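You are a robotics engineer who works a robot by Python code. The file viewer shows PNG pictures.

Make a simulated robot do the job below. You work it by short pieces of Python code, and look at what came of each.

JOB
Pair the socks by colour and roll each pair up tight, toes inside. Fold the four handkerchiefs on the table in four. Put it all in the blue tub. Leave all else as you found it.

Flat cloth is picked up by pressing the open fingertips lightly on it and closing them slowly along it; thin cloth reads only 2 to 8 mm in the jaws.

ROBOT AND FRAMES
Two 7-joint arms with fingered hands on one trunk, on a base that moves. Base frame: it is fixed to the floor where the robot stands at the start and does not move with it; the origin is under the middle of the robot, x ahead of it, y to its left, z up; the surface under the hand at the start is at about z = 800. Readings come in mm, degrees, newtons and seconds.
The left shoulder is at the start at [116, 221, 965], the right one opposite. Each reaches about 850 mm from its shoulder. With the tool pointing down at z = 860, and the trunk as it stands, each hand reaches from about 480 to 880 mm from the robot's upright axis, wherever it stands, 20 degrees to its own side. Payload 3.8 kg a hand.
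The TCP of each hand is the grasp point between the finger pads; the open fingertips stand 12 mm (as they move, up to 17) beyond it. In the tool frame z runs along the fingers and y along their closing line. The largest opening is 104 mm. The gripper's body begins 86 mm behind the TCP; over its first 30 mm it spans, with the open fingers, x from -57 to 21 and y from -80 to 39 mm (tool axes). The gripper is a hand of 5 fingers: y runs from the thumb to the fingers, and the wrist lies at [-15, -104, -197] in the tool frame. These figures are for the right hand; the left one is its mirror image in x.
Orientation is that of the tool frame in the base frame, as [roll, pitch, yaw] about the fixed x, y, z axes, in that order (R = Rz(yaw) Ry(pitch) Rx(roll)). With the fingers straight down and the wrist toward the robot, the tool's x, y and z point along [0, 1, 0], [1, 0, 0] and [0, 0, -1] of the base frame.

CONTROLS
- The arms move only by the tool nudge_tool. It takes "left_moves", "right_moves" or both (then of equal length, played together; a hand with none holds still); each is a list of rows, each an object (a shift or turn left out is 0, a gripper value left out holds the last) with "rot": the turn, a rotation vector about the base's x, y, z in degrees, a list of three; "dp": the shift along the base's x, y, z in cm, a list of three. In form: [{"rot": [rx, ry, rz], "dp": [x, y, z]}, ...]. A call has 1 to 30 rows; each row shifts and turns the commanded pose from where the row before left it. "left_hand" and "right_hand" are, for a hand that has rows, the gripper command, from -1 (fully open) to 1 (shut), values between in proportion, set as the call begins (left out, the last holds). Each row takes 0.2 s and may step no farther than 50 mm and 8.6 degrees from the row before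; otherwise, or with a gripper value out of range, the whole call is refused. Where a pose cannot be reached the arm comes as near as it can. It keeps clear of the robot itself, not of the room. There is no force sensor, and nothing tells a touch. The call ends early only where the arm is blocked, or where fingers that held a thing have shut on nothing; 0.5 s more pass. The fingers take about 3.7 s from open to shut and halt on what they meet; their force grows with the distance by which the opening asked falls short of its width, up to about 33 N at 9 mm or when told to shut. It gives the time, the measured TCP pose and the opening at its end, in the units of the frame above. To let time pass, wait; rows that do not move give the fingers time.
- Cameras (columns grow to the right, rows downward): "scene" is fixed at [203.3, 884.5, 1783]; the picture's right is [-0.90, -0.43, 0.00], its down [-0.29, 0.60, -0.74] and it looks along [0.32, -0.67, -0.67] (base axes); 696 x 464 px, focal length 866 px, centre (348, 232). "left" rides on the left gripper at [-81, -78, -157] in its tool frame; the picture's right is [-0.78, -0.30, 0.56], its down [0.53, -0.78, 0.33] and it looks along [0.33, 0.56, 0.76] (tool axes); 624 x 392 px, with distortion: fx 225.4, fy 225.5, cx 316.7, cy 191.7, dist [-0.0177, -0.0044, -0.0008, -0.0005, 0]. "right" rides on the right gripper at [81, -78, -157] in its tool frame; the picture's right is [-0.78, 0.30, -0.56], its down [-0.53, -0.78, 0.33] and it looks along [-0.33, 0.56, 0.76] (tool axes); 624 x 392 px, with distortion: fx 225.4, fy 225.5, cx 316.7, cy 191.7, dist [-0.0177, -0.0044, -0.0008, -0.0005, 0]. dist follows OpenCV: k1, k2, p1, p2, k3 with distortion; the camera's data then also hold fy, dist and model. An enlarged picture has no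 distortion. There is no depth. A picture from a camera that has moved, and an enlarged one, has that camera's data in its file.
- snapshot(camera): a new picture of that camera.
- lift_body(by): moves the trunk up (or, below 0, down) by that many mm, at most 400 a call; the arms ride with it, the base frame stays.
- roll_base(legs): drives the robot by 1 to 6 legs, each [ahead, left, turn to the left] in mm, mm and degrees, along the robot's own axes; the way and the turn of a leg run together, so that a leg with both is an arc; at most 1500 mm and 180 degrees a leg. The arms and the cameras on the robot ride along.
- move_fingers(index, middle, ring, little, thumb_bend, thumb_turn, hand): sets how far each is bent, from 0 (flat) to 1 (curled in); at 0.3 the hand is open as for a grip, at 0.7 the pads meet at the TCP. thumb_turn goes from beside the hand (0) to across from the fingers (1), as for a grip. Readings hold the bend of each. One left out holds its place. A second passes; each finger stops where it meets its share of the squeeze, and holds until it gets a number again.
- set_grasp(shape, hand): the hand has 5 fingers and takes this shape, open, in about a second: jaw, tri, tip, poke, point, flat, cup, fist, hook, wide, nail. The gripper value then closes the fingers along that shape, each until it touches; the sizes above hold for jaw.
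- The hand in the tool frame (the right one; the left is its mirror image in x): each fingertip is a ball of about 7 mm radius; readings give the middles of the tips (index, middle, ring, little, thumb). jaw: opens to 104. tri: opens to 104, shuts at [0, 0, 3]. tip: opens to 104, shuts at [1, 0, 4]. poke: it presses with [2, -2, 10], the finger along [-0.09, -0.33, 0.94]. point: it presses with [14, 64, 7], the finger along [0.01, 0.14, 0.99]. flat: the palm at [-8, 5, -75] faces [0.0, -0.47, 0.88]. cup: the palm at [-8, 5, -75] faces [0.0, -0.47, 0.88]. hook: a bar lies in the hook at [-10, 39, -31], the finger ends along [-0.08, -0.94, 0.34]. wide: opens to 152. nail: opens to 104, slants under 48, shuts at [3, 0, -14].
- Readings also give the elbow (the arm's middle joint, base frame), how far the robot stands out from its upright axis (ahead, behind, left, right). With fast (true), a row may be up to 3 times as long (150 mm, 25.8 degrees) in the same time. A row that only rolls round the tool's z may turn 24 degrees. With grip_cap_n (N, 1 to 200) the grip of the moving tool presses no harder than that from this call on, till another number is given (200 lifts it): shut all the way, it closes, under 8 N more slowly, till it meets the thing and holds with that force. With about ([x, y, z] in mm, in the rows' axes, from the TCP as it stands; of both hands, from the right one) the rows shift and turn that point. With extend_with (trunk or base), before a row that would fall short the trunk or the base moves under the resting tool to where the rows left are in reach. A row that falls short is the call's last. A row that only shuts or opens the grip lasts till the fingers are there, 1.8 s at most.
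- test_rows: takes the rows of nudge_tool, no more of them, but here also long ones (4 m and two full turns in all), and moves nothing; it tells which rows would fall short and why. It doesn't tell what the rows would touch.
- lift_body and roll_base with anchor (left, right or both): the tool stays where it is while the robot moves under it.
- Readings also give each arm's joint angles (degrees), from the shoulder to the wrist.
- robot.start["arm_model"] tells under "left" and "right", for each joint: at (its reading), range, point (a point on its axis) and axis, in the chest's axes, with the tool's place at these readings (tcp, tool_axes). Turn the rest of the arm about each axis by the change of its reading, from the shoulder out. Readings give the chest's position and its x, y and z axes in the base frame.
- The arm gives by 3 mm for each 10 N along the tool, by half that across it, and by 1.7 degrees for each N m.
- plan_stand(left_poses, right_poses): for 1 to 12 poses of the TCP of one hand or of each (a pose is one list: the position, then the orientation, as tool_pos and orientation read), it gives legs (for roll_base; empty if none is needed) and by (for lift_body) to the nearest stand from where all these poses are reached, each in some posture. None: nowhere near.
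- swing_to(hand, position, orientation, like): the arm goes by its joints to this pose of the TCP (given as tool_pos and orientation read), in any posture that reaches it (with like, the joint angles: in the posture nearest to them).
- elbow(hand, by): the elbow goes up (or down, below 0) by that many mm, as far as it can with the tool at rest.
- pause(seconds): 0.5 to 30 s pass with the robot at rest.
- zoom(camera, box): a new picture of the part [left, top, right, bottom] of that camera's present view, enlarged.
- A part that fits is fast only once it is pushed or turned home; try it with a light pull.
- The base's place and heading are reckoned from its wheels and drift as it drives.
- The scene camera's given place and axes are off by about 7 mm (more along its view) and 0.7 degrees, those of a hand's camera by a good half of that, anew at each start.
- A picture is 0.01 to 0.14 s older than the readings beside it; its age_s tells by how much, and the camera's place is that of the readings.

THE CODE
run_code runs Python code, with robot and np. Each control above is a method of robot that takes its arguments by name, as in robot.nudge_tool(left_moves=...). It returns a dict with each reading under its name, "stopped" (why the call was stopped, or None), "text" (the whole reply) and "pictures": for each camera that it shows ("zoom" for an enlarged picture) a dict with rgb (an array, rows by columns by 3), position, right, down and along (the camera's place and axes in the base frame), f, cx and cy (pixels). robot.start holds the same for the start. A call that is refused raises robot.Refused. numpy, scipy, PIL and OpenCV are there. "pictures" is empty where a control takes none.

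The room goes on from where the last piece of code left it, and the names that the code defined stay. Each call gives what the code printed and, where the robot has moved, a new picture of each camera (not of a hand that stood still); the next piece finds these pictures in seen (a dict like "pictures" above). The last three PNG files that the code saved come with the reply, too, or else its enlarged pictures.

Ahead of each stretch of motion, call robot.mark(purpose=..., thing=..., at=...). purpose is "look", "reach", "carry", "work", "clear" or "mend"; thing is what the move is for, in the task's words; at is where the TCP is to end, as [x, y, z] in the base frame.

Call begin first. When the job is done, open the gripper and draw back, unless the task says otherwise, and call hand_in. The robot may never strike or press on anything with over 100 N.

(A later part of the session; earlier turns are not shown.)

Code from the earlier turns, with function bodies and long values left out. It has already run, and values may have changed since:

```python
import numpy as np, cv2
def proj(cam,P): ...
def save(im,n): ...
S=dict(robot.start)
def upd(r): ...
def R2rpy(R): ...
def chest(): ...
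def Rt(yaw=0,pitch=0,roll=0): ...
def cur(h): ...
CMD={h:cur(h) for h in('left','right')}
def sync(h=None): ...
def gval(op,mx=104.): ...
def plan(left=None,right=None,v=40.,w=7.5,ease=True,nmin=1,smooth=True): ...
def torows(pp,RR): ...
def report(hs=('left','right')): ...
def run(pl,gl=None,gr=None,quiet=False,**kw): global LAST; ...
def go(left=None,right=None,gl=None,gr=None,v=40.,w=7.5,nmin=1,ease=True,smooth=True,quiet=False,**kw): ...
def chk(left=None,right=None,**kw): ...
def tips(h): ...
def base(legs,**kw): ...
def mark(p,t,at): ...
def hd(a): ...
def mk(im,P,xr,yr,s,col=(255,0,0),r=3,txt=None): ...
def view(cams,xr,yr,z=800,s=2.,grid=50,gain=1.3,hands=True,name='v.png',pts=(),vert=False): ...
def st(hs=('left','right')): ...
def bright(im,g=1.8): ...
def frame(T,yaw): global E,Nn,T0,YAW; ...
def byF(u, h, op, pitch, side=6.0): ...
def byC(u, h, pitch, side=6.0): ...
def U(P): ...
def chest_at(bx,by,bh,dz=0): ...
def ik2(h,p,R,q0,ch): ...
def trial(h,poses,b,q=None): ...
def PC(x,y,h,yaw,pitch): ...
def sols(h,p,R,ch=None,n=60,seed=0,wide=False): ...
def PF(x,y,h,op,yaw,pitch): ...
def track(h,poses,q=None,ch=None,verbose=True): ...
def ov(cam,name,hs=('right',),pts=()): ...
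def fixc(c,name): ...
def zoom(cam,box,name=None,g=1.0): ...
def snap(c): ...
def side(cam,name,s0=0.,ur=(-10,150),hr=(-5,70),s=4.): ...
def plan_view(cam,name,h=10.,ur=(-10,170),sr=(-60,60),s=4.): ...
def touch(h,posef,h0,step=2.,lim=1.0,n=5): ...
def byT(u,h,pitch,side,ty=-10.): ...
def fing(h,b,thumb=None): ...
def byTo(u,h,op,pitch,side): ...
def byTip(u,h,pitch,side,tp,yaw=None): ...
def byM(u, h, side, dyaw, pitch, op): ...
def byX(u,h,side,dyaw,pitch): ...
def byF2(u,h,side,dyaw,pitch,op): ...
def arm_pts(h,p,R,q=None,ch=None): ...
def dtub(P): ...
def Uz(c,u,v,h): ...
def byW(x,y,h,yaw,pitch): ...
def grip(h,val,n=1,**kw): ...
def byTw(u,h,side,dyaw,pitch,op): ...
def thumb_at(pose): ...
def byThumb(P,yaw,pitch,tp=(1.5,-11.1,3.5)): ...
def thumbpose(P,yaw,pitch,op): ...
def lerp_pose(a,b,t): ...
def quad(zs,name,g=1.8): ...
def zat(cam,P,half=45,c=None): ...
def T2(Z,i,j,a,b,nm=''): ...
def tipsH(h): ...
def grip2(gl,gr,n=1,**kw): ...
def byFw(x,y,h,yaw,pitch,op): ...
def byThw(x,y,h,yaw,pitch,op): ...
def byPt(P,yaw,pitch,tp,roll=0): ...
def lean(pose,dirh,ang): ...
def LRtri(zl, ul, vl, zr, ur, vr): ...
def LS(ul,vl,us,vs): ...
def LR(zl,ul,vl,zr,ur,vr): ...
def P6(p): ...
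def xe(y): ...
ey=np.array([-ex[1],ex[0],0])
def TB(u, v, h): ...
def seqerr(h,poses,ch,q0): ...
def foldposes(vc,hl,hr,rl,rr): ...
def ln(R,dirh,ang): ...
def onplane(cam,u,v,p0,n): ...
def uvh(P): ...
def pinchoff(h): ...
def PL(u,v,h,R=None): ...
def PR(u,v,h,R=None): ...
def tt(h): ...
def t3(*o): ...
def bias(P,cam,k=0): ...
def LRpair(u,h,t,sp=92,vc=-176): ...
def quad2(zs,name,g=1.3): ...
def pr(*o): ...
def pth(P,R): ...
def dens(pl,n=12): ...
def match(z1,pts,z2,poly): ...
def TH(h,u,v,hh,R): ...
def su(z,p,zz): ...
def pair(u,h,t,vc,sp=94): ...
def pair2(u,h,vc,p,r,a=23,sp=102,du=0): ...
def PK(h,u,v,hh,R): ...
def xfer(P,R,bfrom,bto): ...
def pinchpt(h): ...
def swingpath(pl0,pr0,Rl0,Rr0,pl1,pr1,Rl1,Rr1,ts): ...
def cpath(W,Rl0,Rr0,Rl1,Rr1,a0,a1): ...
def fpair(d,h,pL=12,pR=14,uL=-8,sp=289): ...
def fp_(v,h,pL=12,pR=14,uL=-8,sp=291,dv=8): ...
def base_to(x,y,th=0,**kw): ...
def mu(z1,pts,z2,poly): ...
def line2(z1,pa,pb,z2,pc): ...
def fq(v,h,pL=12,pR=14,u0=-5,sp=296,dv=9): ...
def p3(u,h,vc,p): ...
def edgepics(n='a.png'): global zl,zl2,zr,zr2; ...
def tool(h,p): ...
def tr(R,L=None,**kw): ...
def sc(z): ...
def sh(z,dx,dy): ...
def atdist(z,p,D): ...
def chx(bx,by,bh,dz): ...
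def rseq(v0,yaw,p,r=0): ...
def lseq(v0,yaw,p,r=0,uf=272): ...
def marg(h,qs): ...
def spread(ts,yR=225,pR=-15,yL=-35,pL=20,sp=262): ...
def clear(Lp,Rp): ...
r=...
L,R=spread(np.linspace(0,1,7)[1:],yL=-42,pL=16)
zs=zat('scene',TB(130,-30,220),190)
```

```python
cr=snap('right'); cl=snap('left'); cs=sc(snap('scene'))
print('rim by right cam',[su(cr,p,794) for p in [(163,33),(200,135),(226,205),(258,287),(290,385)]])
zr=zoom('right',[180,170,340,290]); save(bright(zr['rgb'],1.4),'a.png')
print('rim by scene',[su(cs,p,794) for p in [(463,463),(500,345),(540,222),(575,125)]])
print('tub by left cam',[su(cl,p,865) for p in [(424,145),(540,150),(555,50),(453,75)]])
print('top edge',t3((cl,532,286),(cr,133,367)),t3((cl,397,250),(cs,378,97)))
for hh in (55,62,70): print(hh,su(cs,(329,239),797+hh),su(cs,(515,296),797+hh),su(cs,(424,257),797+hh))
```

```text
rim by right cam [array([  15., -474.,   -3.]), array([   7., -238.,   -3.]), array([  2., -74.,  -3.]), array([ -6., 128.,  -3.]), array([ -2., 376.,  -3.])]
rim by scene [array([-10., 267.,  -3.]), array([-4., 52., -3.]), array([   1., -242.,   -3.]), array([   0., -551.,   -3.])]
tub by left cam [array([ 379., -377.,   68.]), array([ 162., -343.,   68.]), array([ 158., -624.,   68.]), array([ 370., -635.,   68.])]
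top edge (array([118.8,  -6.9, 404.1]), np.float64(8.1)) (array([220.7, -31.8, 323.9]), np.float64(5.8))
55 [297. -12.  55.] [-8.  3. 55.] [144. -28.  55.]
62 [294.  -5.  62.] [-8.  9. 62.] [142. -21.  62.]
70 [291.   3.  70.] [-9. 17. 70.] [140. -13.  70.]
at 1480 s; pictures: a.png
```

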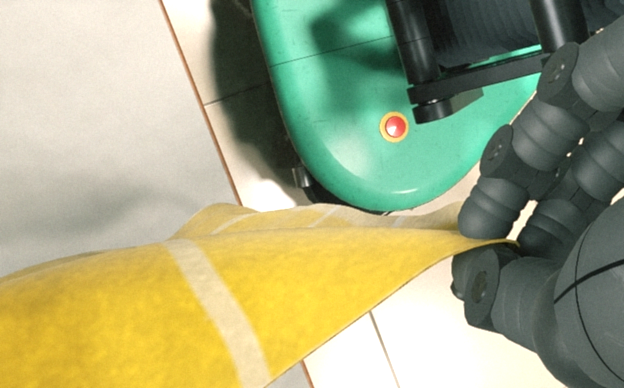

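```python
RLm=Rt(-42,16,0); RRm=Rt(225,-15,0)
def fm(v,h,u0=-4,sp=286,dv=0,pL=16,pR=-15,yR=225):
    u=u0-0.02*(v+10); return PL(u+sp,v+dv,h,Rt(-42,pL,0)),PR(u,v,h,Rt(yR,pR,0))
w=fm(-10,335)
if chk([w[0]],[w[1]],v=14):
    go([w[0]],[w[1]],v=14)
    upd(robot.pause(seconds=.6))
zs=zat('scene',TB(130,-30,200),190); save(bright(zs['rgb'],1.2),'a.png')
zl=zat('left',pinchpt('left'),50); zr=zat('right',pinchpt('right'),50); quad([zl,zr],'b.png',1.4)
```

```text
4 rows: every row is in reach
left fingertips at the last pose, as now bent (base frame): [[668.0, 6.0, 1137.0], [677.0, 18.0, 1140.0], [735.0, -11.0, 1151.0], [738.0, 7.0, 1169.0], [666.0, 16.0, 1128.0]]
right fingertips at the last pose, as now bent (base frame): [[379.0, -16.0, 1135.0], [369.0, -4.0, 1138.0], [315.0, -34.0, 1116.0], [303.0, -25.0, 1135.0], [382.0, -4.0, 1131.0]]
left: tcp [ 673.1    7.1 1135.3] err [-0.1 -0.7  1.2] rot [-0.2  0.1 -0.2] open 0.0 elbow [ 260.  220. 1360.] q [ 118   28 -132   64  -22   29  136]
right: tcp [ 375.9  -12.8 1131.7] err [-0.4  0.2  1.1] rot [ 0.3  0.1 -0.1] open 0.0 elbow [ 302. -282. 1344.] q [ 109   -6  -95   71  121 -108 -146]
624 388
at 1482 s; pictures: scene, right, left, a.png, b.png
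```

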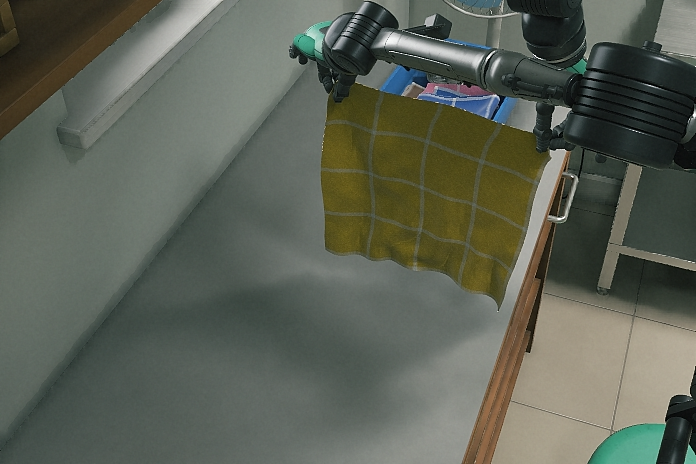

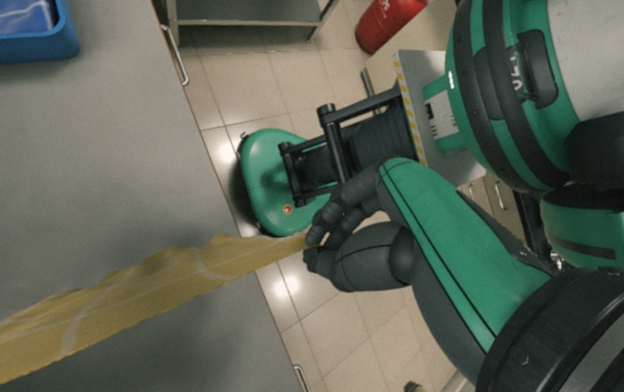

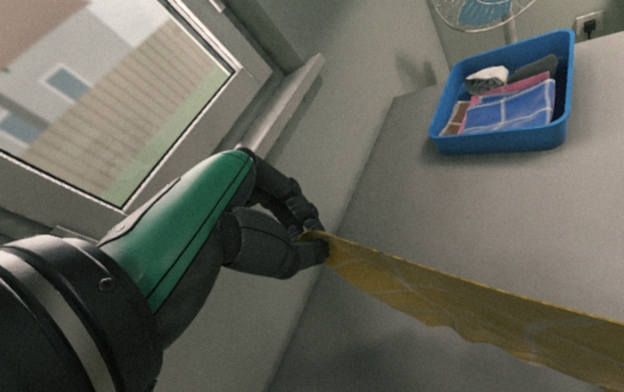

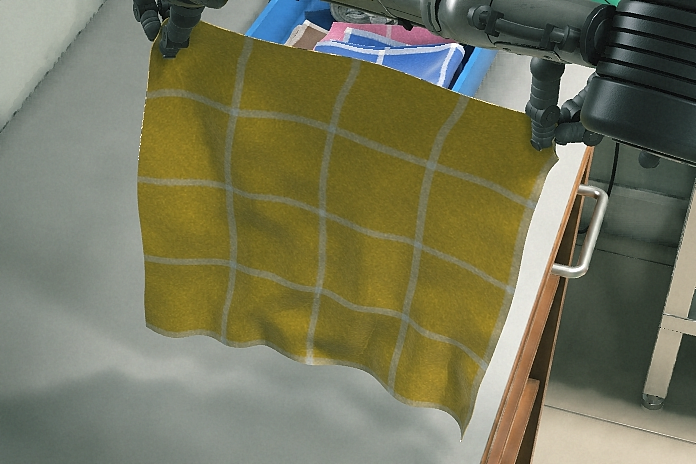

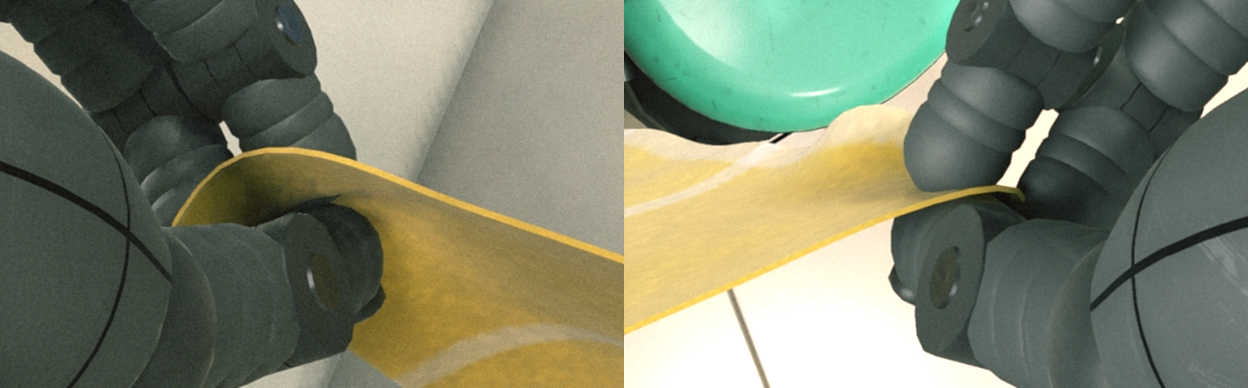

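```python
zs_=sc(zs)
for hh in (15,25,35): print(hh,su(zs_,(461,440),797+hh),su(zs_,(146,325),797+hh),su(zs_,(308,366),797+hh))
print('rim',[su(zs_,p,794) for p in [(482,462),(520,345),(560,230)]])
print('side edge',[np.round(uvh(onplane(zs_,*p,TB(0,-10,0),ey))).tolist() for p in [(557,157),(532,205),(512,288),(487,368),(461,440)]])
print('far side',[np.round(uvh(onplane(zs_,*p,TB(0,-10,0),ey))).tolist() for p in [(160,25),(146,96),(139,180),(145,258),(146,325)]])
W=[fm(-10+dv,h,sp=284) for dv,h in [(0,319),(-14,304),(-74,284),(-128,236),(-178,182),(-214,134),(-174,128),(-140,99),(-110,70),(-90,41),(-73,24)]]
chk([w[0] for w in W],[w[1] for w in W],v=22)
```

```text
15 [13.  5. 15.] [311. -28.  15.] [159. -31.  15.]
25 [12. 15. 25.] [307. -18.  25.] [156. -22.  25.]
35 [11. 24. 35.] [302.  -8.  35.] [154. -12.  35.]
rim [array([-7.,  6., -3.]), array([  -4., -143.,   -3.]), array([  -4., -316.,   -3.])]
side edge [[-20.0, -10.0, 307.0], [-9.0, -10.0, 260.0], [-5.0, -10.0, 177.0], [4.0, -10.0, 88.0], [15.0, -10.0, -1.0]]
far side [[283.0, -10.0, 346.0], [296.0, -10.0, 279.0], [305.0, -10.0, 194.0], [302.0, -10.0, 112.0], [303.0, -10.0, 34.0]]
24 rows: left hand would fall short: row 24 (row 24: the arm is stretched; short by 11.0 mm and 0.0 degrees; the last pose is in reach with the trunk moved by -100.0 mm; with extend_with the robot looks for a place from which the rows are in reach)
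left fingertips at the last pose, as now bent (base frame): [[673.0, -67.0, 827.0], [682.0, -55.0, 829.0], [739.0, -84.0, 840.0], [743.0, -66.0, 858.0], [670.0, -57.0, 816.0]]
right fingertips at the last pose, as now bent (base frame): [[386.0, -89.0, 824.0], [376.0, -77.0, 828.0], [322.0, -107.0, 805.0], [310.0, -98.0, 825.0], [389.0, -77.0, 821.0]]
at 1482 s; pictures: scene
```

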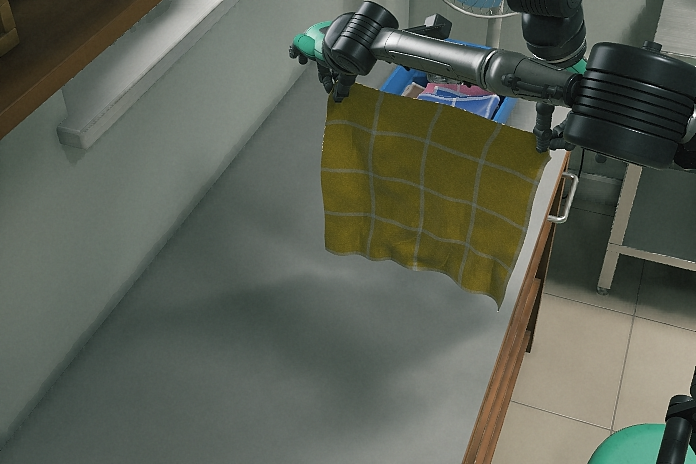

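```python
def fm(v,h,u0=-24,sp=285,dv=0,pL=16,pR=-15,yR=225,dh=-5):
    u=u0-0.02*(v+10); return PL(u+sp,v+dv,h+dh,Rt(-42,pL,0)),PR(u,v,h,Rt(yR,pR,0))
W=[fm(-6,330,u0=-20),fm(-10,319),fm(-24,305),fm(-84,285),fm(-138,238),fm(-188,184),fm(-220,140)]
L=[w[0] for w in W]; R=[w[1] for w in W]
vv=[10,10,14,22,22,22,22]
if chk(L,R,v=vv):
    mark('work','yellow handkerchief, first fold',L[-1][0])
    go(L,R,v=vv)
zs=sc(zat('scene',TB(130,-130,60),170)); save(bright(zs['rgb'],1.2),'a.png')
```

```text
18 rows: every row is in reach
left fingertips at the last pose, as now bent (base frame): [[666.0, -205.0, 937.0], [675.0, -193.0, 940.0], [733.0, -222.0, 951.0], [736.0, -204.0, 969.0], [663.0, -195.0, 927.0]]
right fingertips at the last pose, as now bent (base frame): [[379.0, -228.0, 940.0], [368.0, -215.0, 943.0], [314.0, -245.0, 921.0], [302.0, -236.0, 940.0], [381.0, -215.0, 936.0]]
left: tcp [ 671.2 -203.8  934.8] err [-0.4 -0.4  0.7] rot [-0.1 -0.1 -0.2] open 0.0 elbow [ 303.   57. 1231.] q [  90   -5 -133   38  -20   12  140]
right: tcp [ 375.  -224.3  935.7] err [-0.6 -0.2  0.1] rot [0.2 0.4 0. ] open 0.0 elbow [ 296. -468. 1272.] q [  96   31 -113  105   99  -88 -152]
at 1486 s; pictures: scene, right, left, a.png
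```

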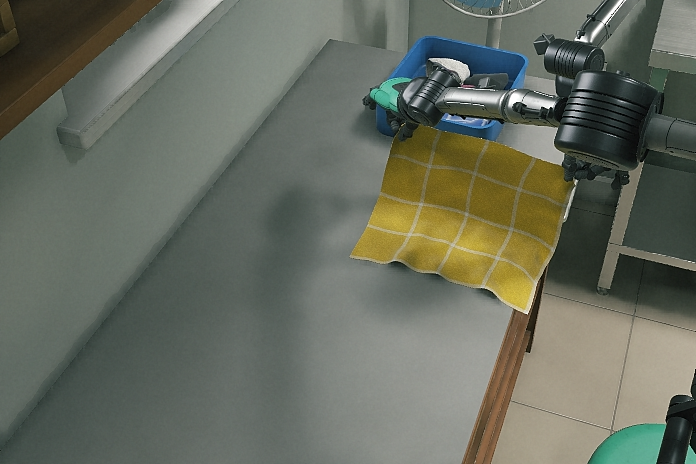

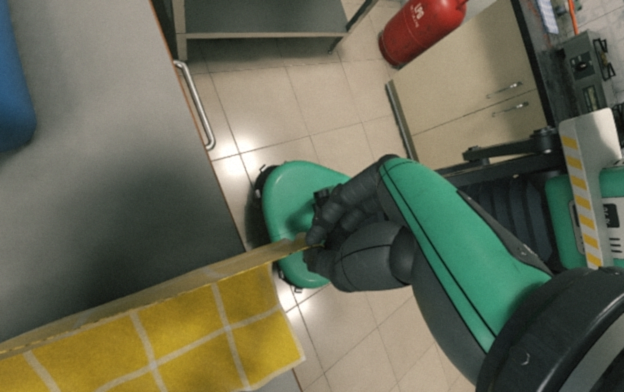

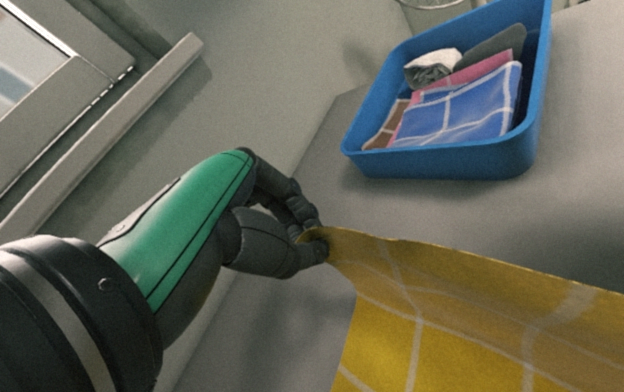

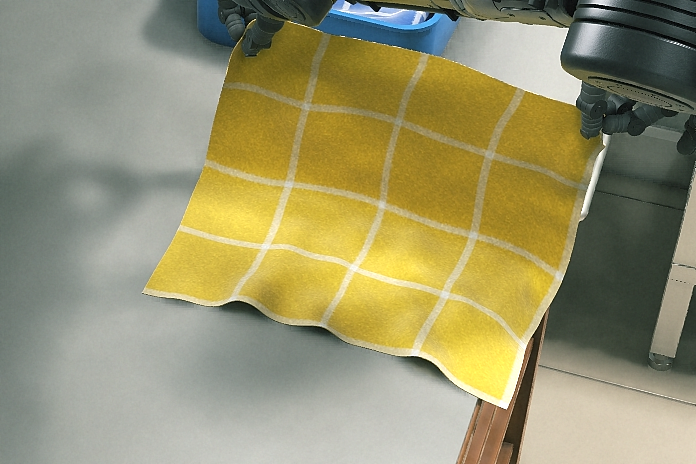

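```python
zr=zoom('right',[180,250,400,392]); save(bright(zr['rgb'],1.4),'a.png')
cr=snap('right'); cl=snap('left')
print('R rim',[su(cr,p,794) for p in [(208,155),(245,250),(295,376)]])
print('R cloth',[su(cr,p,794) for p in [(304,358),(282,307),(270,268),(250,390)]])
print('S rim',[su(zs,p,794) for p in [(458,463),(477,400)]])
print('S cloth',[su(zs,p,795) for p in [(507,409),(527,345),(560,278),(142,292),(180,226),(205,163),(415,356),(325,325),(230,300)]])
print('S pinches',np.round(proj(zs,tips('left')[4])),np.round(proj(zs,tips('right')[4])))
print('L cloth',[su(cl,p,796) for p in [(338,366),(357,293)]])
```

```text
R rim [array([  16., -346.,   -3.]), array([   9., -213.,   -3.]), array([  1., -24.,  -3.])]
R cloth [array([-19., -38.,  -3.]), array([ -13., -120.,   -3.]), array([ -14., -177.,   -3.]), array([ 58., -46.,  -3.])]
S rim [array([-7., 42., -3.]), array([ -5., -24.,  -3.])]
S cloth [array([-28., -23.,  -2.]), array([-28., -95.,  -2.]), array([ -36., -180.,   -2.]), array([274., -41.,  -2.]), array([ 274., -127.,   -2.]), array([ 284., -212.,   -2.]), array([ 51., -51.,  -2.]), array([126., -59.,  -2.]), array([205., -58.,  -2.])]
S pinches [232.  44.] [576. 111.]
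L cloth [array([ 289., -117.,   -1.]), array([ 302., -197.,   -1.])]
at 1487 s; pictures: a.png
```

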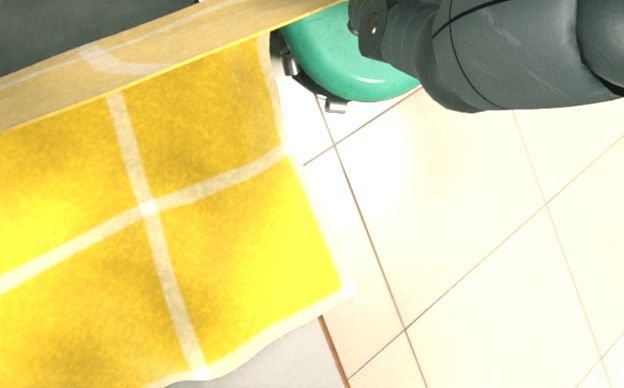

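```python
def fm2(v,h,u,sp=284,pL=16,pR=-15,yL=-42,yR=225,dv=0): return PL(u+sp,v+dv,h,Rt(yL,pL,0)),PR(u,v,h,Rt(yR,pR,0))
for yL,pe in ((-42,16),(-34,24),(-28,26)):
    W=[fm2(v,h,u,pL=16+(pe-16)*t,yL=-42+(yL+42)*t,pR=-15+5*t) for v,h,u,t in [(-174,128,-14,.2),(-138,99,-10,.5),(-108,70,-8,.8),(-83,41,-7,1),(-63,24,-7,1)]]
    L=[w[0] for w in W]; R=[w[1] for w in W]
    print(yL,pe,tr(R,L,v=20),clear(L[-1],R[-1])[0])
```

```text
-42 16 every row is in reach [ 94 142 167 206]
-34 24 every row is in reach [ 87 142 148 182]
-28 26 every row is in reach [ 81 146 144 175]
at 1487 s; pictures: scene
```

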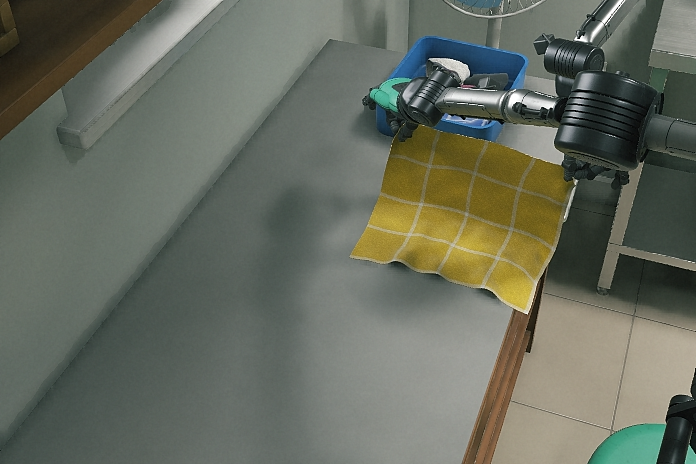

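```python
yL,pe=-40,18
W=[fm2(v,h,u,pL=16+(pe-16)*t,yL=-42+(yL+42)*t,pR=-15+5*t) for v,h,u,t in [(-174,128,-14,.2),(-138,99,-10,.5),(-108,70,-8,.8),(-83,41,-7,1),(-63,24,-7,1)]]
L=[w[0] for w in W]; R=[w[1] for w in W]
if chk(L,R,v=20):
    mark('work','yellow handkerchief, first fold',L[-1][0])
    go(L,R,v=20)
print(uvh(pinchpt('left')),uvh(pinchpt('right')))
zs=sc(zat('scene',TB(130,-110,20),150)); save(bright(zs['rgb'],1.2),'a.png')
zl=zat('left',TB(260,-70,10),110); zr=zat('right',TB(10,-70,10),110); quad([zl,zr],'b.png',1.3)
```

```text
12 rows: every row is in reach
left fingertips at the last pose, as now bent (base frame): [[667.0, -47.0, 827.0], [675.0, -35.0, 829.0], [733.0, -62.0, 842.0], [736.0, -43.0, 860.0], [663.0, -37.0, 816.0]]
right fingertips at the last pose, as now bent (base frame): [[380.0, -70.0, 824.0], [370.0, -57.0, 828.0], [315.0, -88.0, 811.0], [304.0, -78.0, 830.0], [382.0, -58.0, 820.0]]
left: tcp [672.2 -44.5 824. ] err [0.1 0.8 0.7] rot [-0.2  0.1 -0.2] open 0.0 elbow [ 274.  131. 1133.] q [ 67  11 -97  29 -28  20 104]
right: tcp [377.  -66.  821.6] err [-0.   0.3  1.5] rot [ 0.3 -0.  -0.3] open 0.0 elbow [ 299. -286. 1169.] q [  75   -5 -110   62   95  -90 -154]
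[277.2 -62.2  24.7] [ -7.  -62.8  25.5]
624 388
at 1491 s; pictures: scene, right, left, a.png, b.png
```

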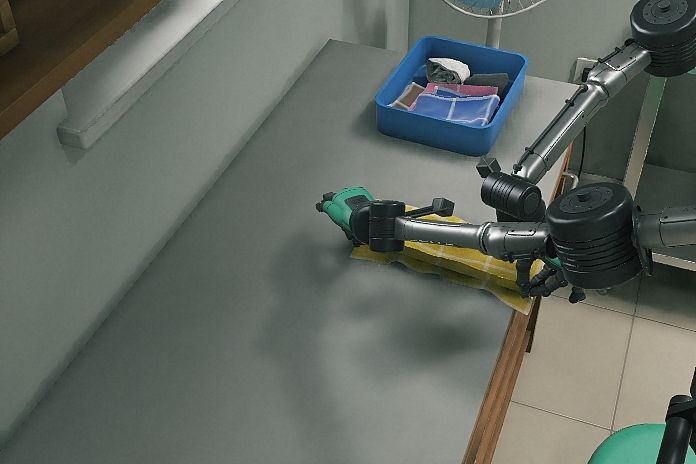

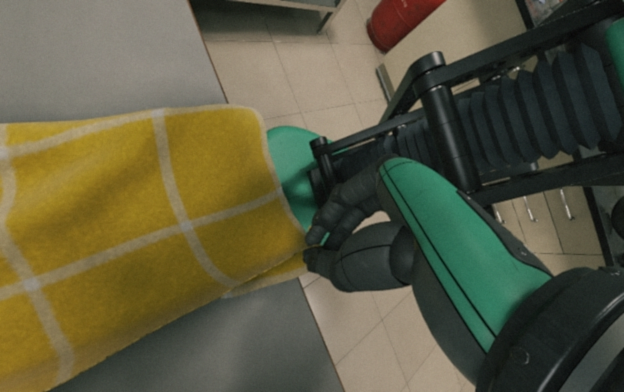

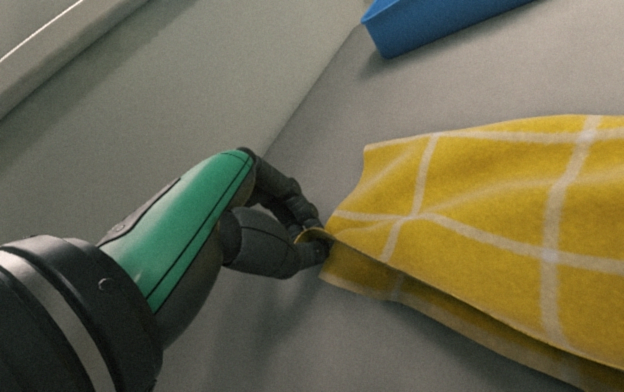

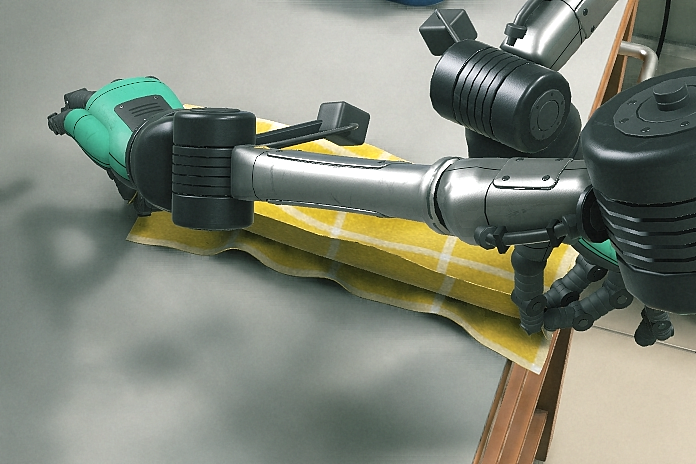

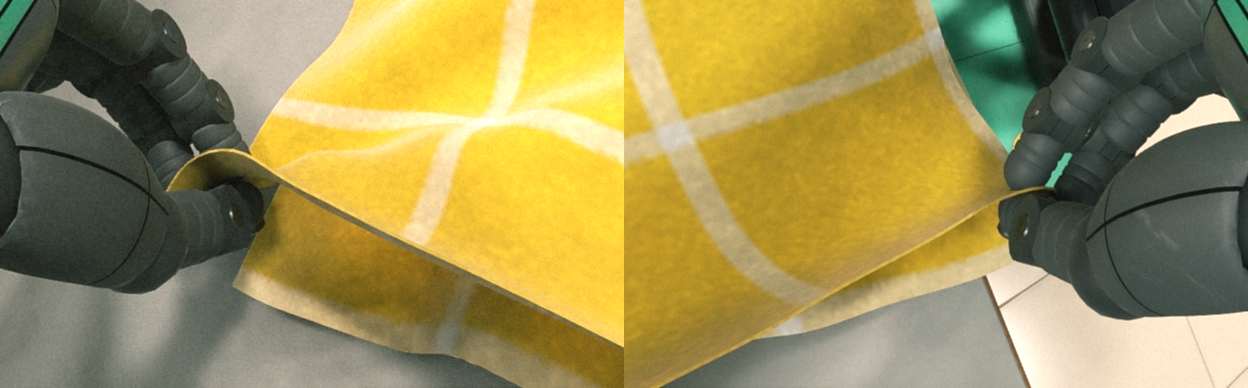

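```python
print('L bottom',su(zl,(233,286),796),su(zl,(445,352),798))
for hh in (3,10,18): print('L stripe',hh,su(zl,(283,108),797+hh),su(zl,(485,125),797+hh),' R stripe',su(zr,(310,42),797+hh),su(zr,(50,137),797+hh))
print('R bottom',su(zr,(361,275),795),su(zr,(170,333),798))
cl=snap('left'); cr=snap('right')
print('loop',su(cl,(366,147),807),su(cl,(592,116),810),su(cr,(255,112),807),su(cr,(158,110),810))
print('cross',t3((cl,549,255),(cr,30,285)),t3((cl,592,120),(cr,2,155)))
```

```text
L bottom [282. -36.  -1.] [211. -48.   1.]
L stripe 3 [295. -96.   3.] [ 222. -104.    3.]  R stripe [  -8. -115.    3.] [  71. -112.    3.]
L stripe 10 [288. -94.  10.] [ 218. -101.   10.]  R stripe [  -5. -114.   10.] [  71. -111.   10.]
L stripe 18 [279. -91.  18.] [213. -98.  18.]  R stripe [  -1. -114.   18.] [  71. -111.   18.]
R bottom [  1. -37.  -2.] [ 59. -50.   1.]
loop [ 295. -175.   10.] [ 137. -181.   13.] [  -8. -189.   10.] [  64. -196.   13.]
cross (array([ 149.8, -104.1,    0.6]), np.float64(5.0)) (array([ 139.2, -174. ,   20. ]), np.float64(2.9))
at 1491 s; pictures: none, as the robot has not moved
```

```python
mark('clear','yellow handkerchief',cur('left')[0])
for h in ('left','right'): upd(robot.move_fingers(hand=h,thumb_bend=.45))
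upd(robot.pause(seconds=.8))
for h in ('left','right'): print(h,[uvh(p).tolist() for p in tips(h)],S[h+'_bend'])
zs=sc(zat('scene',TB(130,-110,20),150)); save(bright(zs['rgb'],1.2),'a.png')
zl=zat('left',TB(260,-60,10),110); zr=zat('right',TB(10,-60,10),110); quad([zl,zr],'b.png',1.3)
```

```text
left [[273.4, -64.3, 30.5], [286.7, -54.0, 32.6], [343.6, -85.8, 45.0], [347.1, -68.0, 62.6], [255.1, -38.2, 11.4]] [0.76, 0.76, 0.3, 0.31, 0.48, 0.99]
right [[-7.2, -65.6, 30.4], [-18.1, -56.3, 31.6], [-77.6, -83.0, 14.0], [-86.8, -71.4, 33.0], [15.7, -39.9, 29.2]] [0.76, 0.76, 0.3, 0.3, 0.49, 1.0]
624 388
at 1494 s; pictures: scene, right, left, a.png, b.png
```

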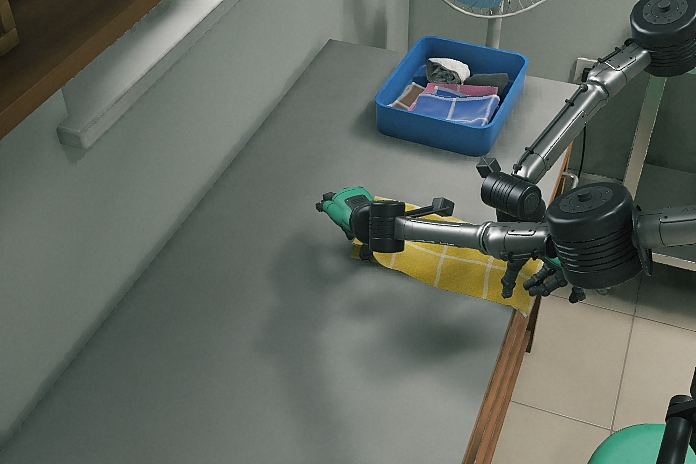

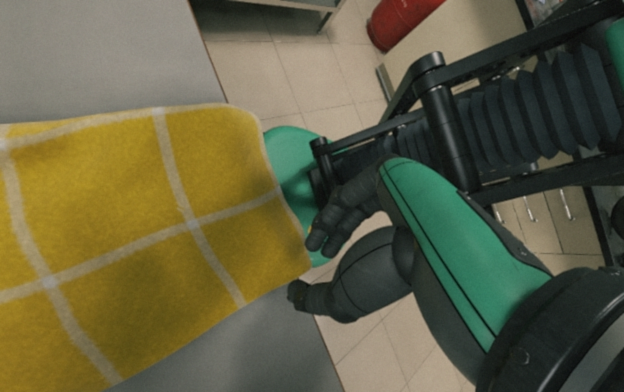

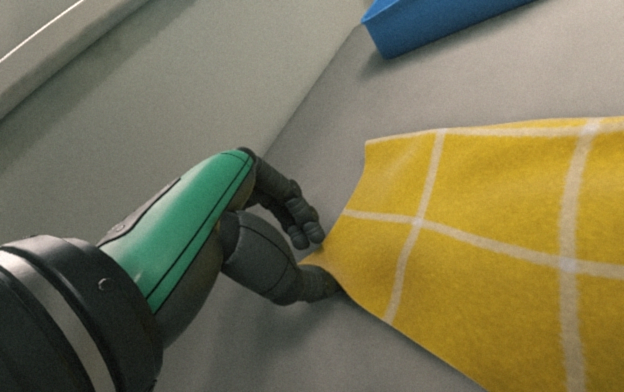

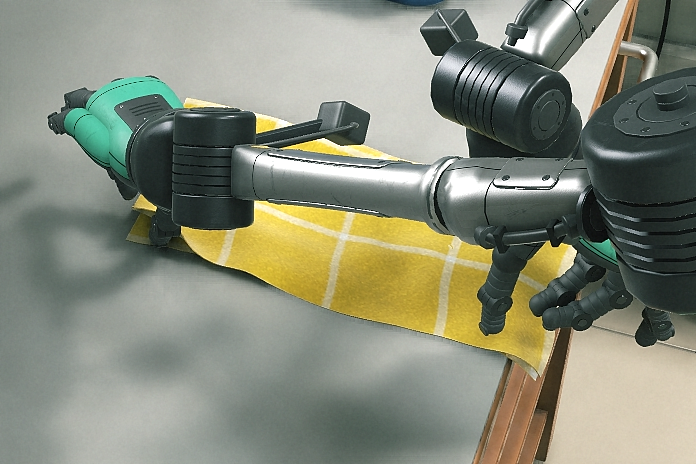

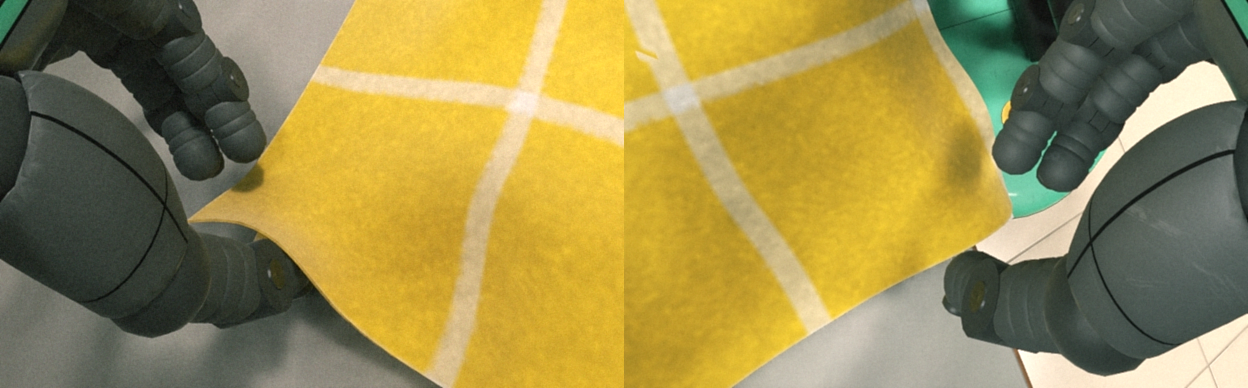

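```python
RL3=Rt(-19,46,0); RR3=Rt(27,46,0)
Rl0=CMD['left'][1]; Rr0=CMD['right'][1]
L=[PL(268,-28,32,Rl0),PL(255,0,70,Rt(-38,22,0)),PL(205,15,125,Rt(-32,30,0)),PL(130,10,160,Rt(-26,38,0)),TH('left',40,-25,150,Rt(-21,44,0)),TH('left',8,-48,136,RL3)]
R=[PR(-10,-66,60,Rt(215,-10,0)),PR(-12,-95,110,Rt(180,-4,0)),PR(-5,-135,140,Rt(135,10,0)),PR(8,-165,155,Rt(90,26,0)),TH('right',12,-172,145,Rt(52,40,0)),TH('right',12,-168,136,RR3)]
print([clear(l,r).min() for l,r in zip(L,R)])
ok=chk(L,R,v=[14,25,35,35,35,30],w=8.2)
```

```text
[np.int64(142), np.int64(155), np.int64(183), np.int64(204), np.int64(137), np.int64(93)]
28 rows: every row is in reach
left fingertips at the last pose, as now bent (base frame): [[397.0, -54.0, 948.0], [402.0, -40.0, 951.0], [454.0, -40.0, 992.0], [443.0, -19.0, 1002.0], [381.0, -43.0, 917.0]]
right fingertips at the last pose, as now bent (base frame): [[408.0, -162.0, 949.0], [415.0, -175.0, 952.0], [467.0, -169.0, 993.0], [460.0, -189.0, 1004.0], [394.0, -174.0, 919.0]]
at 1494 s; pictures: scene
```

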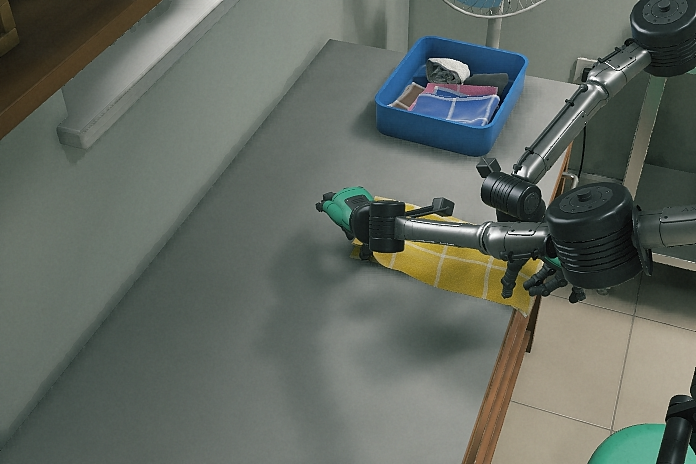

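```python
mark('clear','yellow handkerchief',L[-1][0])
go(L,R,v=[14,25,35,35,35,30],w=8.2)
zs=sc(zat('scene',TB(130,-110,10),140)); save(bright(zs['rgb'],1.2),'a.png')
```

```text
left: tcp [405.7 -51.7 949. ] err [-0.2 -0.5  1. ] rot [-0.3 -0.2  0.1] open 20.9 elbow [ 147.  327. 1145.] q [  55   57 -106  128  -52  -63  110]
right: tcp [ 417.5 -162.5  949.2] err [-0.5  0.1  0.6] rot [ 0.1 -0.2 -0.2] open 20.8 elbow [ 145. -573. 1113.] q [ 38  57 -86 127 127  50 -77]
at 1500 s; pictures: scene, right, left, a.png
```

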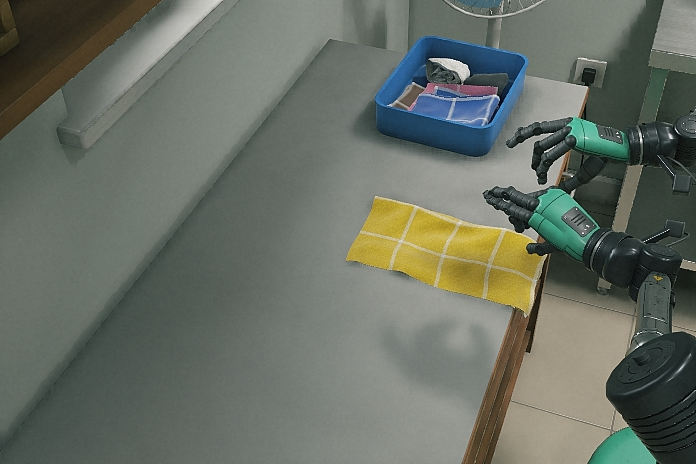

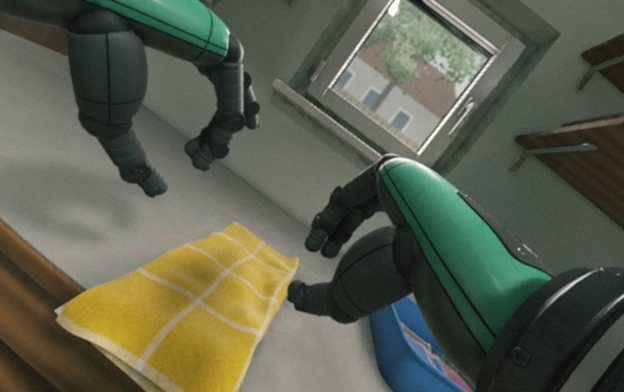

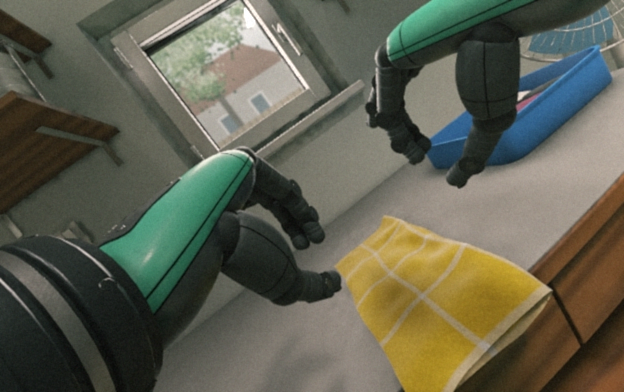

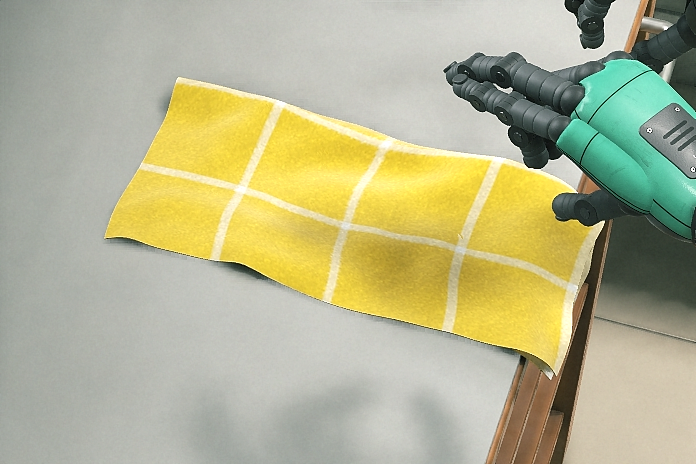

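```python
mark('reach','yellow handkerchief, folded end',TH('left',-50,-50,-14,RL3)[0])
for h in ('left','right'): upd(robot.move_fingers(hand=h,index=.3,middle=.3))
base_to(-62,-128,2)
zlA=zat('left',TB(-10,-130,0),110); zrA=zat('right',TB(-10,-80,0),110)
r=upd(robot.lift_body(by=-150)); sync(); print(r['stopped'])
for h in ('left','right'): upd(robot.move_fingers(hand=h,thumb_bend=.62,thumb_turn=1.0))
report()
for h in ('left','right'): print(h,[uvh(p).tolist() for p in tips(h)],S[h+'_bend'])
zl=zat('left',TB(-10,-110,-5),110); zr=zat('right',TB(-10,-110,-5),110)
quad([zlA,zrA,zl,zr],'a.png',1.3)
```

```text
base [-55.9, -126.9, 1.9] None
None
left: tcp [349.3 -48.7 799.5] err [ 0.6  0.1 -1.5] rot [0. 0. 0.] open 51.5 elbow [ -0. 323. 916.] q [  8  55 -55 136 -60 -45  91]
right: tcp [ 361.5 -159.8  799.9] err [ 0.3 -0.1 -1.8] rot [-0.   0.1  0. ] open 62.2 elbow [  72. -576.  929.] q [ 23  58 -67 134 123  46 -86]
left [[-7.3, -65.2, 33.8], [5.0, -53.0, 42.7], [10.5, -36.8, 45.5], [0.7, -16.2, 56.3], [-48.6, -42.0, -13.8]] [0.38, 0.3, 0.3, 0.31, 0.47, 1.0]
right [[1.7, -134.2, 42.7], [9.5, -149.8, 43.1], [14.3, -166.9, 47.0], [5.3, -186.9, 57.0], [-44.7, -161.4, -12.6]] [0.3, 0.3, 0.3, 0.3, 0.62, 1.0]
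624 388
at 1508 s; pictures: scene, right, left, a.png
```

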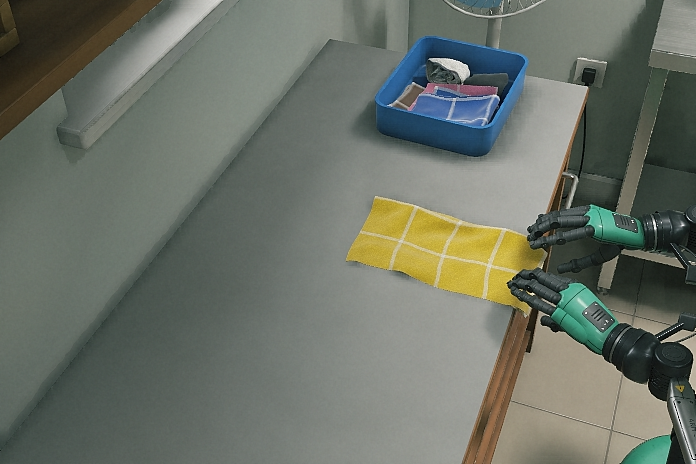

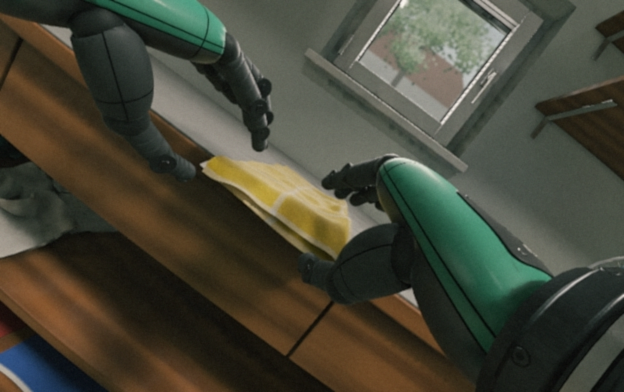

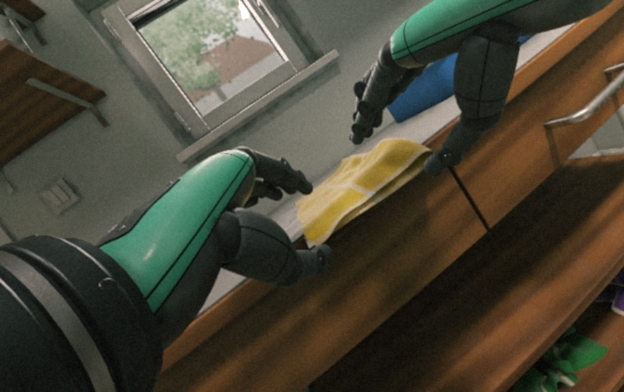

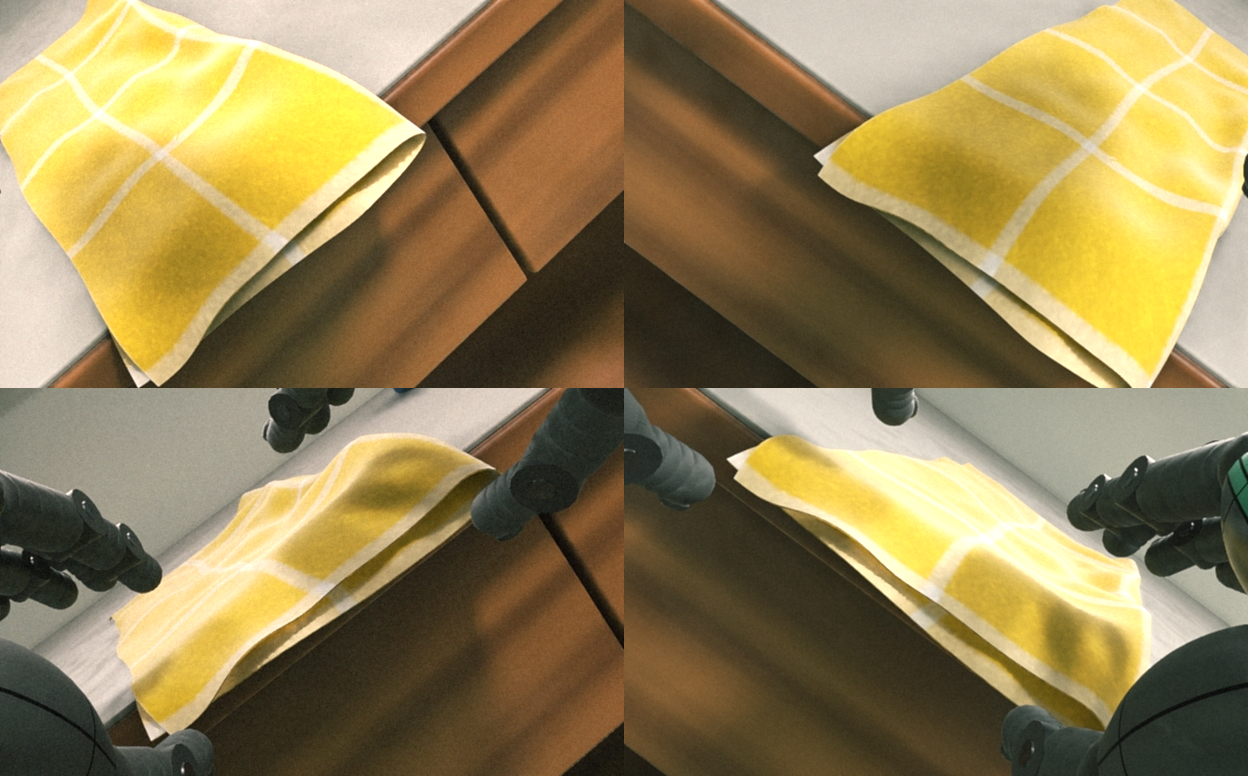

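```python
print(np.round(tt('left'),1),np.round(tt('right'),1))
print('L cam: top corner',t3((zlA,158,386),(zl,171,347)),'bottom corner',t3((zlA,137,386),(zl,152,353)))
print('L cam: top stripe',t3((zlA,286,244),(zl,329,198)),'bottom stripe',t3((zlA,304,260),(zl,348,221)),'loop',t3((zlA,425,133),(zl,495,81)))
print('L top edge',mu(zlA,[(185,345),(210,322),(235,290)],zl,[(171,347),(200,325),(218,295),(245,262),(290,225),(329,198)]))
print('L bot edge',mu(zlA,[(215,326),(260,292)],zl,[(200,322),(218,308),(280,263),(348,221)]))
print('R cam: top corner',t3((zrA,194,176),(zr,110,88)),'bottom corner',t3((zrA,190,156),(zr,103,71)))
print('R cam: top stripe',t3((zrA,368,274),(zr,309,209)),'bottom stripe',t3((zrA,353,296),(zr,294,233)))
print('R top edge',mu(zrA,[(440,325),(490,362),(515,384)],zr,[(309,209),(380,258),(440,302),(470,325),(485,343)]))
print('R bot edge',mu(zrA,[(410,342),(460,381)],zr,[(294,233),(350,280),(400,315),(450,350)]))
print('band top L',line2(zlA,(380,98),(490,2),zl,(500,45)), 'R', line2(zrA,(85,2),(240,112),zr,(120,35)))
print('L band lower',[line2(zlA,(432,117),(580,0),zl,p) for p in [(540,122),(620,55)]],'R',[line2(zrA,(0,18),(195,150),zr,p) for p in [(100,100),(300,250)]])
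```

```text
[[ -5.4  48.2   5.3]
 [ 10.6  59.2   3.9]
 [ 27.7  60.4   0.9]
 [ 42.8  56.4 -19. ]
 [ -0.  -18.8   3.9]] [[  7.   58.4   3.4]
 [-10.5  59.5   3.9]
 [-28.1  60.7  -0.5]
 [-43.   56.8 -19. ]
 [ -0.1 -18.4   3.2]]
L cam: top corner (array([-24. , -37.4, -13.3]), np.float64(1.8)) bottom corner (array([-19.2, -30.6, -12.4]), np.float64(2.0))
L cam: top stripe (array([ -19.2, -110.6,   -7.3]), np.float64(1.8)) bottom stripe (array([ -18.8, -112.2,  -18.1]), np.float64(1.1)) loop (array([ -17.7, -183.8,  -10.9]), np.float64(1.6))
L top edge [([-16.0, -53.0, -15.0], 0.1), ([-22.0, -66.0, -9.0], 0.2), ([-20.0, -82.0, -7.0], 0.3)]
L bot edge [([-19.0, -67.0, -14.0], 0.5), ([-20.0, -90.0, -15.0], 0.5)]
R cam: top corner (array([-32.6, -41.8, -11.2]), np.float64(1.5)) bottom corner (array([-29.3, -34.6,  -9.5]), np.float64(1.3))
R cam: top stripe (array([ -22.5, -115. ,   -5.7]), np.float64(1.7)) bottom stripe (array([ -25.1, -115.9,  -14.4]), np.float64(1.6))
R top edge [([-20.0, -150.0, -5.0], 0.4), ([-19.0, -175.0, -5.0], 0.1), ([-17.0, -187.0, -7.0], 0.6)]
R bot edge [([-23.0, -145.0, -16.0], 0.3), ([-23.0, -169.0, -14.0], 0.0)]
band top L [   9.9 -212.7   -9.1] R [ -7.7 -18.5  -3.1]
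L band lower [array([  27.6, -220.9,  -52. ]), array([  22.8, -264.4,  -48.5])] R [array([-11.1, -27.5, -25.6]), array([   1.5, -115.8,  -28.5])]
at 1508 s; pictures: none, as the robot has not moved
```

```python
print('L top',[su(zlA,p,794) for p in [(48,387),(105,333),(380,98),(490,2)]],'low',[su(zlA,p,767) for p in [(432,119),(572,2)]])
print('R top',[su(zrA,p,794) for p in [(85,2),(240,112),(555,348),(608,386)]],'low',[su(zrA,p,767) for p in [(2,18),(190,150)]])
print('L low now',[su(zl,p,767) for p in [(240,304),(320,245),(405,187)]],'R low now',[su(zr,p,767) for p in [(110,105),(200,170),(300,245)]])
print('L line',[line2(zl,(240,304),(405,187),zlA,p) for p in [(432,119),(500,62)]],'R line',[line2(zr,(110,105),(300,245),zrA,p) for p in [(60,60),(190,150)]])
```

```text
L top [array([-3.,  2., -3.]), array([ -1., -29.,  -3.]), array([   2., -186.,   -3.]), array([   4., -254.,   -3.])] low [array([   5., -202.,  -30.]), array([   5., -288.,  -30.])]
R top [array([-14.,  46.,  -3.]), array([ -7., -31.,  -3.]), array([   3., -195.,   -3.]), array([   6., -223.,   -3.])] low [array([-17.,  70., -30.]), array([ -9., -23., -30.])]
L low now [array([ 17., -68., -30.]), array([  14., -107.,  -30.]), array([   6., -146.,  -30.])] R low now [array([  2., -25., -30.]), array([  6., -66., -30.]), array([   9., -114.,  -30.])]
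L line [array([   8.4, -204. ,  -33.4]), array([  11.6, -248.6,  -36.5])] R line [array([-21.1,  35.7, -23.1]), array([-14.2, -26.2, -23.7])]
at 1508 s; pictures: none, as the robot has not moved
```

```python
L=[TH('left',-36,-55,-28,RL3),TH('left',-22,-58,-31,RL3),TH('left',-12.5,-58,-25,RL3),TH('left',-11.5,-58,-8,RL3),TH('left',-11,-58,4,RL3),TH('left',-6,-58,8,RL3)]
R=[TH('right',-36,-162,-28,RR3),TH('right',-22,-161,-31,RR3),TH('right',-11,-161,-25,RR3),TH('right',-10,-161,-8,RR3),TH('right',-9.5,-161,4,RR3),TH('right',-4,-161,8,RR3)]
if chk(L,R,v=14):
    mark('reach','yellow handkerchief, folded end',L[-1][0])
    go(L,R,v=14)
for h in ('left','right'): print(h, [uvh(p).tolist() for p in tips(h)])
zl=zat('left',TB(-5,-64,12),70); zr=zat('right',TB(-3,-155,12),70)
zl2=zat('left',TB(-3,-161,12),45); zr2=zat('right',TB(-5,-58,12),45)
quad([zl,zr,zl2,zr2],'b.png',1.3)
```

```text
8 rows: every row is in reach
left fingertips at the last pose, as now bent (base frame): [[426.0, -79.0, 849.0], [438.0, -66.0, 857.0], [442.0, -50.0, 860.0], [431.0, -30.0, 871.0], [382.0, -58.0, 802.0]]
right fingertips at the last pose, as now bent (base frame): [[437.0, -132.0, 859.0], [446.0, -147.0, 858.0], [451.0, -163.0, 862.0], [444.0, -183.0, 873.0], [392.0, -161.0, 803.0]]
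left: tcp [392.6 -62.6 818.5] err [-0.  -0.4 -1.5] rot [-0.1 -0.2 -0. ] open 51.5 elbow [ 29. 305. 898.] q [ 16  50 -54 133 -47 -44  81]
right: tcp [ 401.4 -157.2  818.8] err [-0.2 -0.5 -1.8] rot [-0.5  0.1 -0. ] open 62.2 elbow [  95. -570.  929.] q [ 30  56 -65 132 134  44 -92]
left [[35.0, -82.3, 52.6], [47.3, -70.2, 61.5], [52.8, -54.0, 64.5], [43.0, -33.5, 75.4], [-6.5, -58.8, 5.2]]
right [[41.9, -134.1, 61.2], [49.7, -149.7, 61.7], [54.4, -166.8, 65.8], [45.5, -186.6, 76.0], [-4.8, -161.8, 6.4]]
624 388
at 1511 s; pictures: scene, right, left, b.png
```

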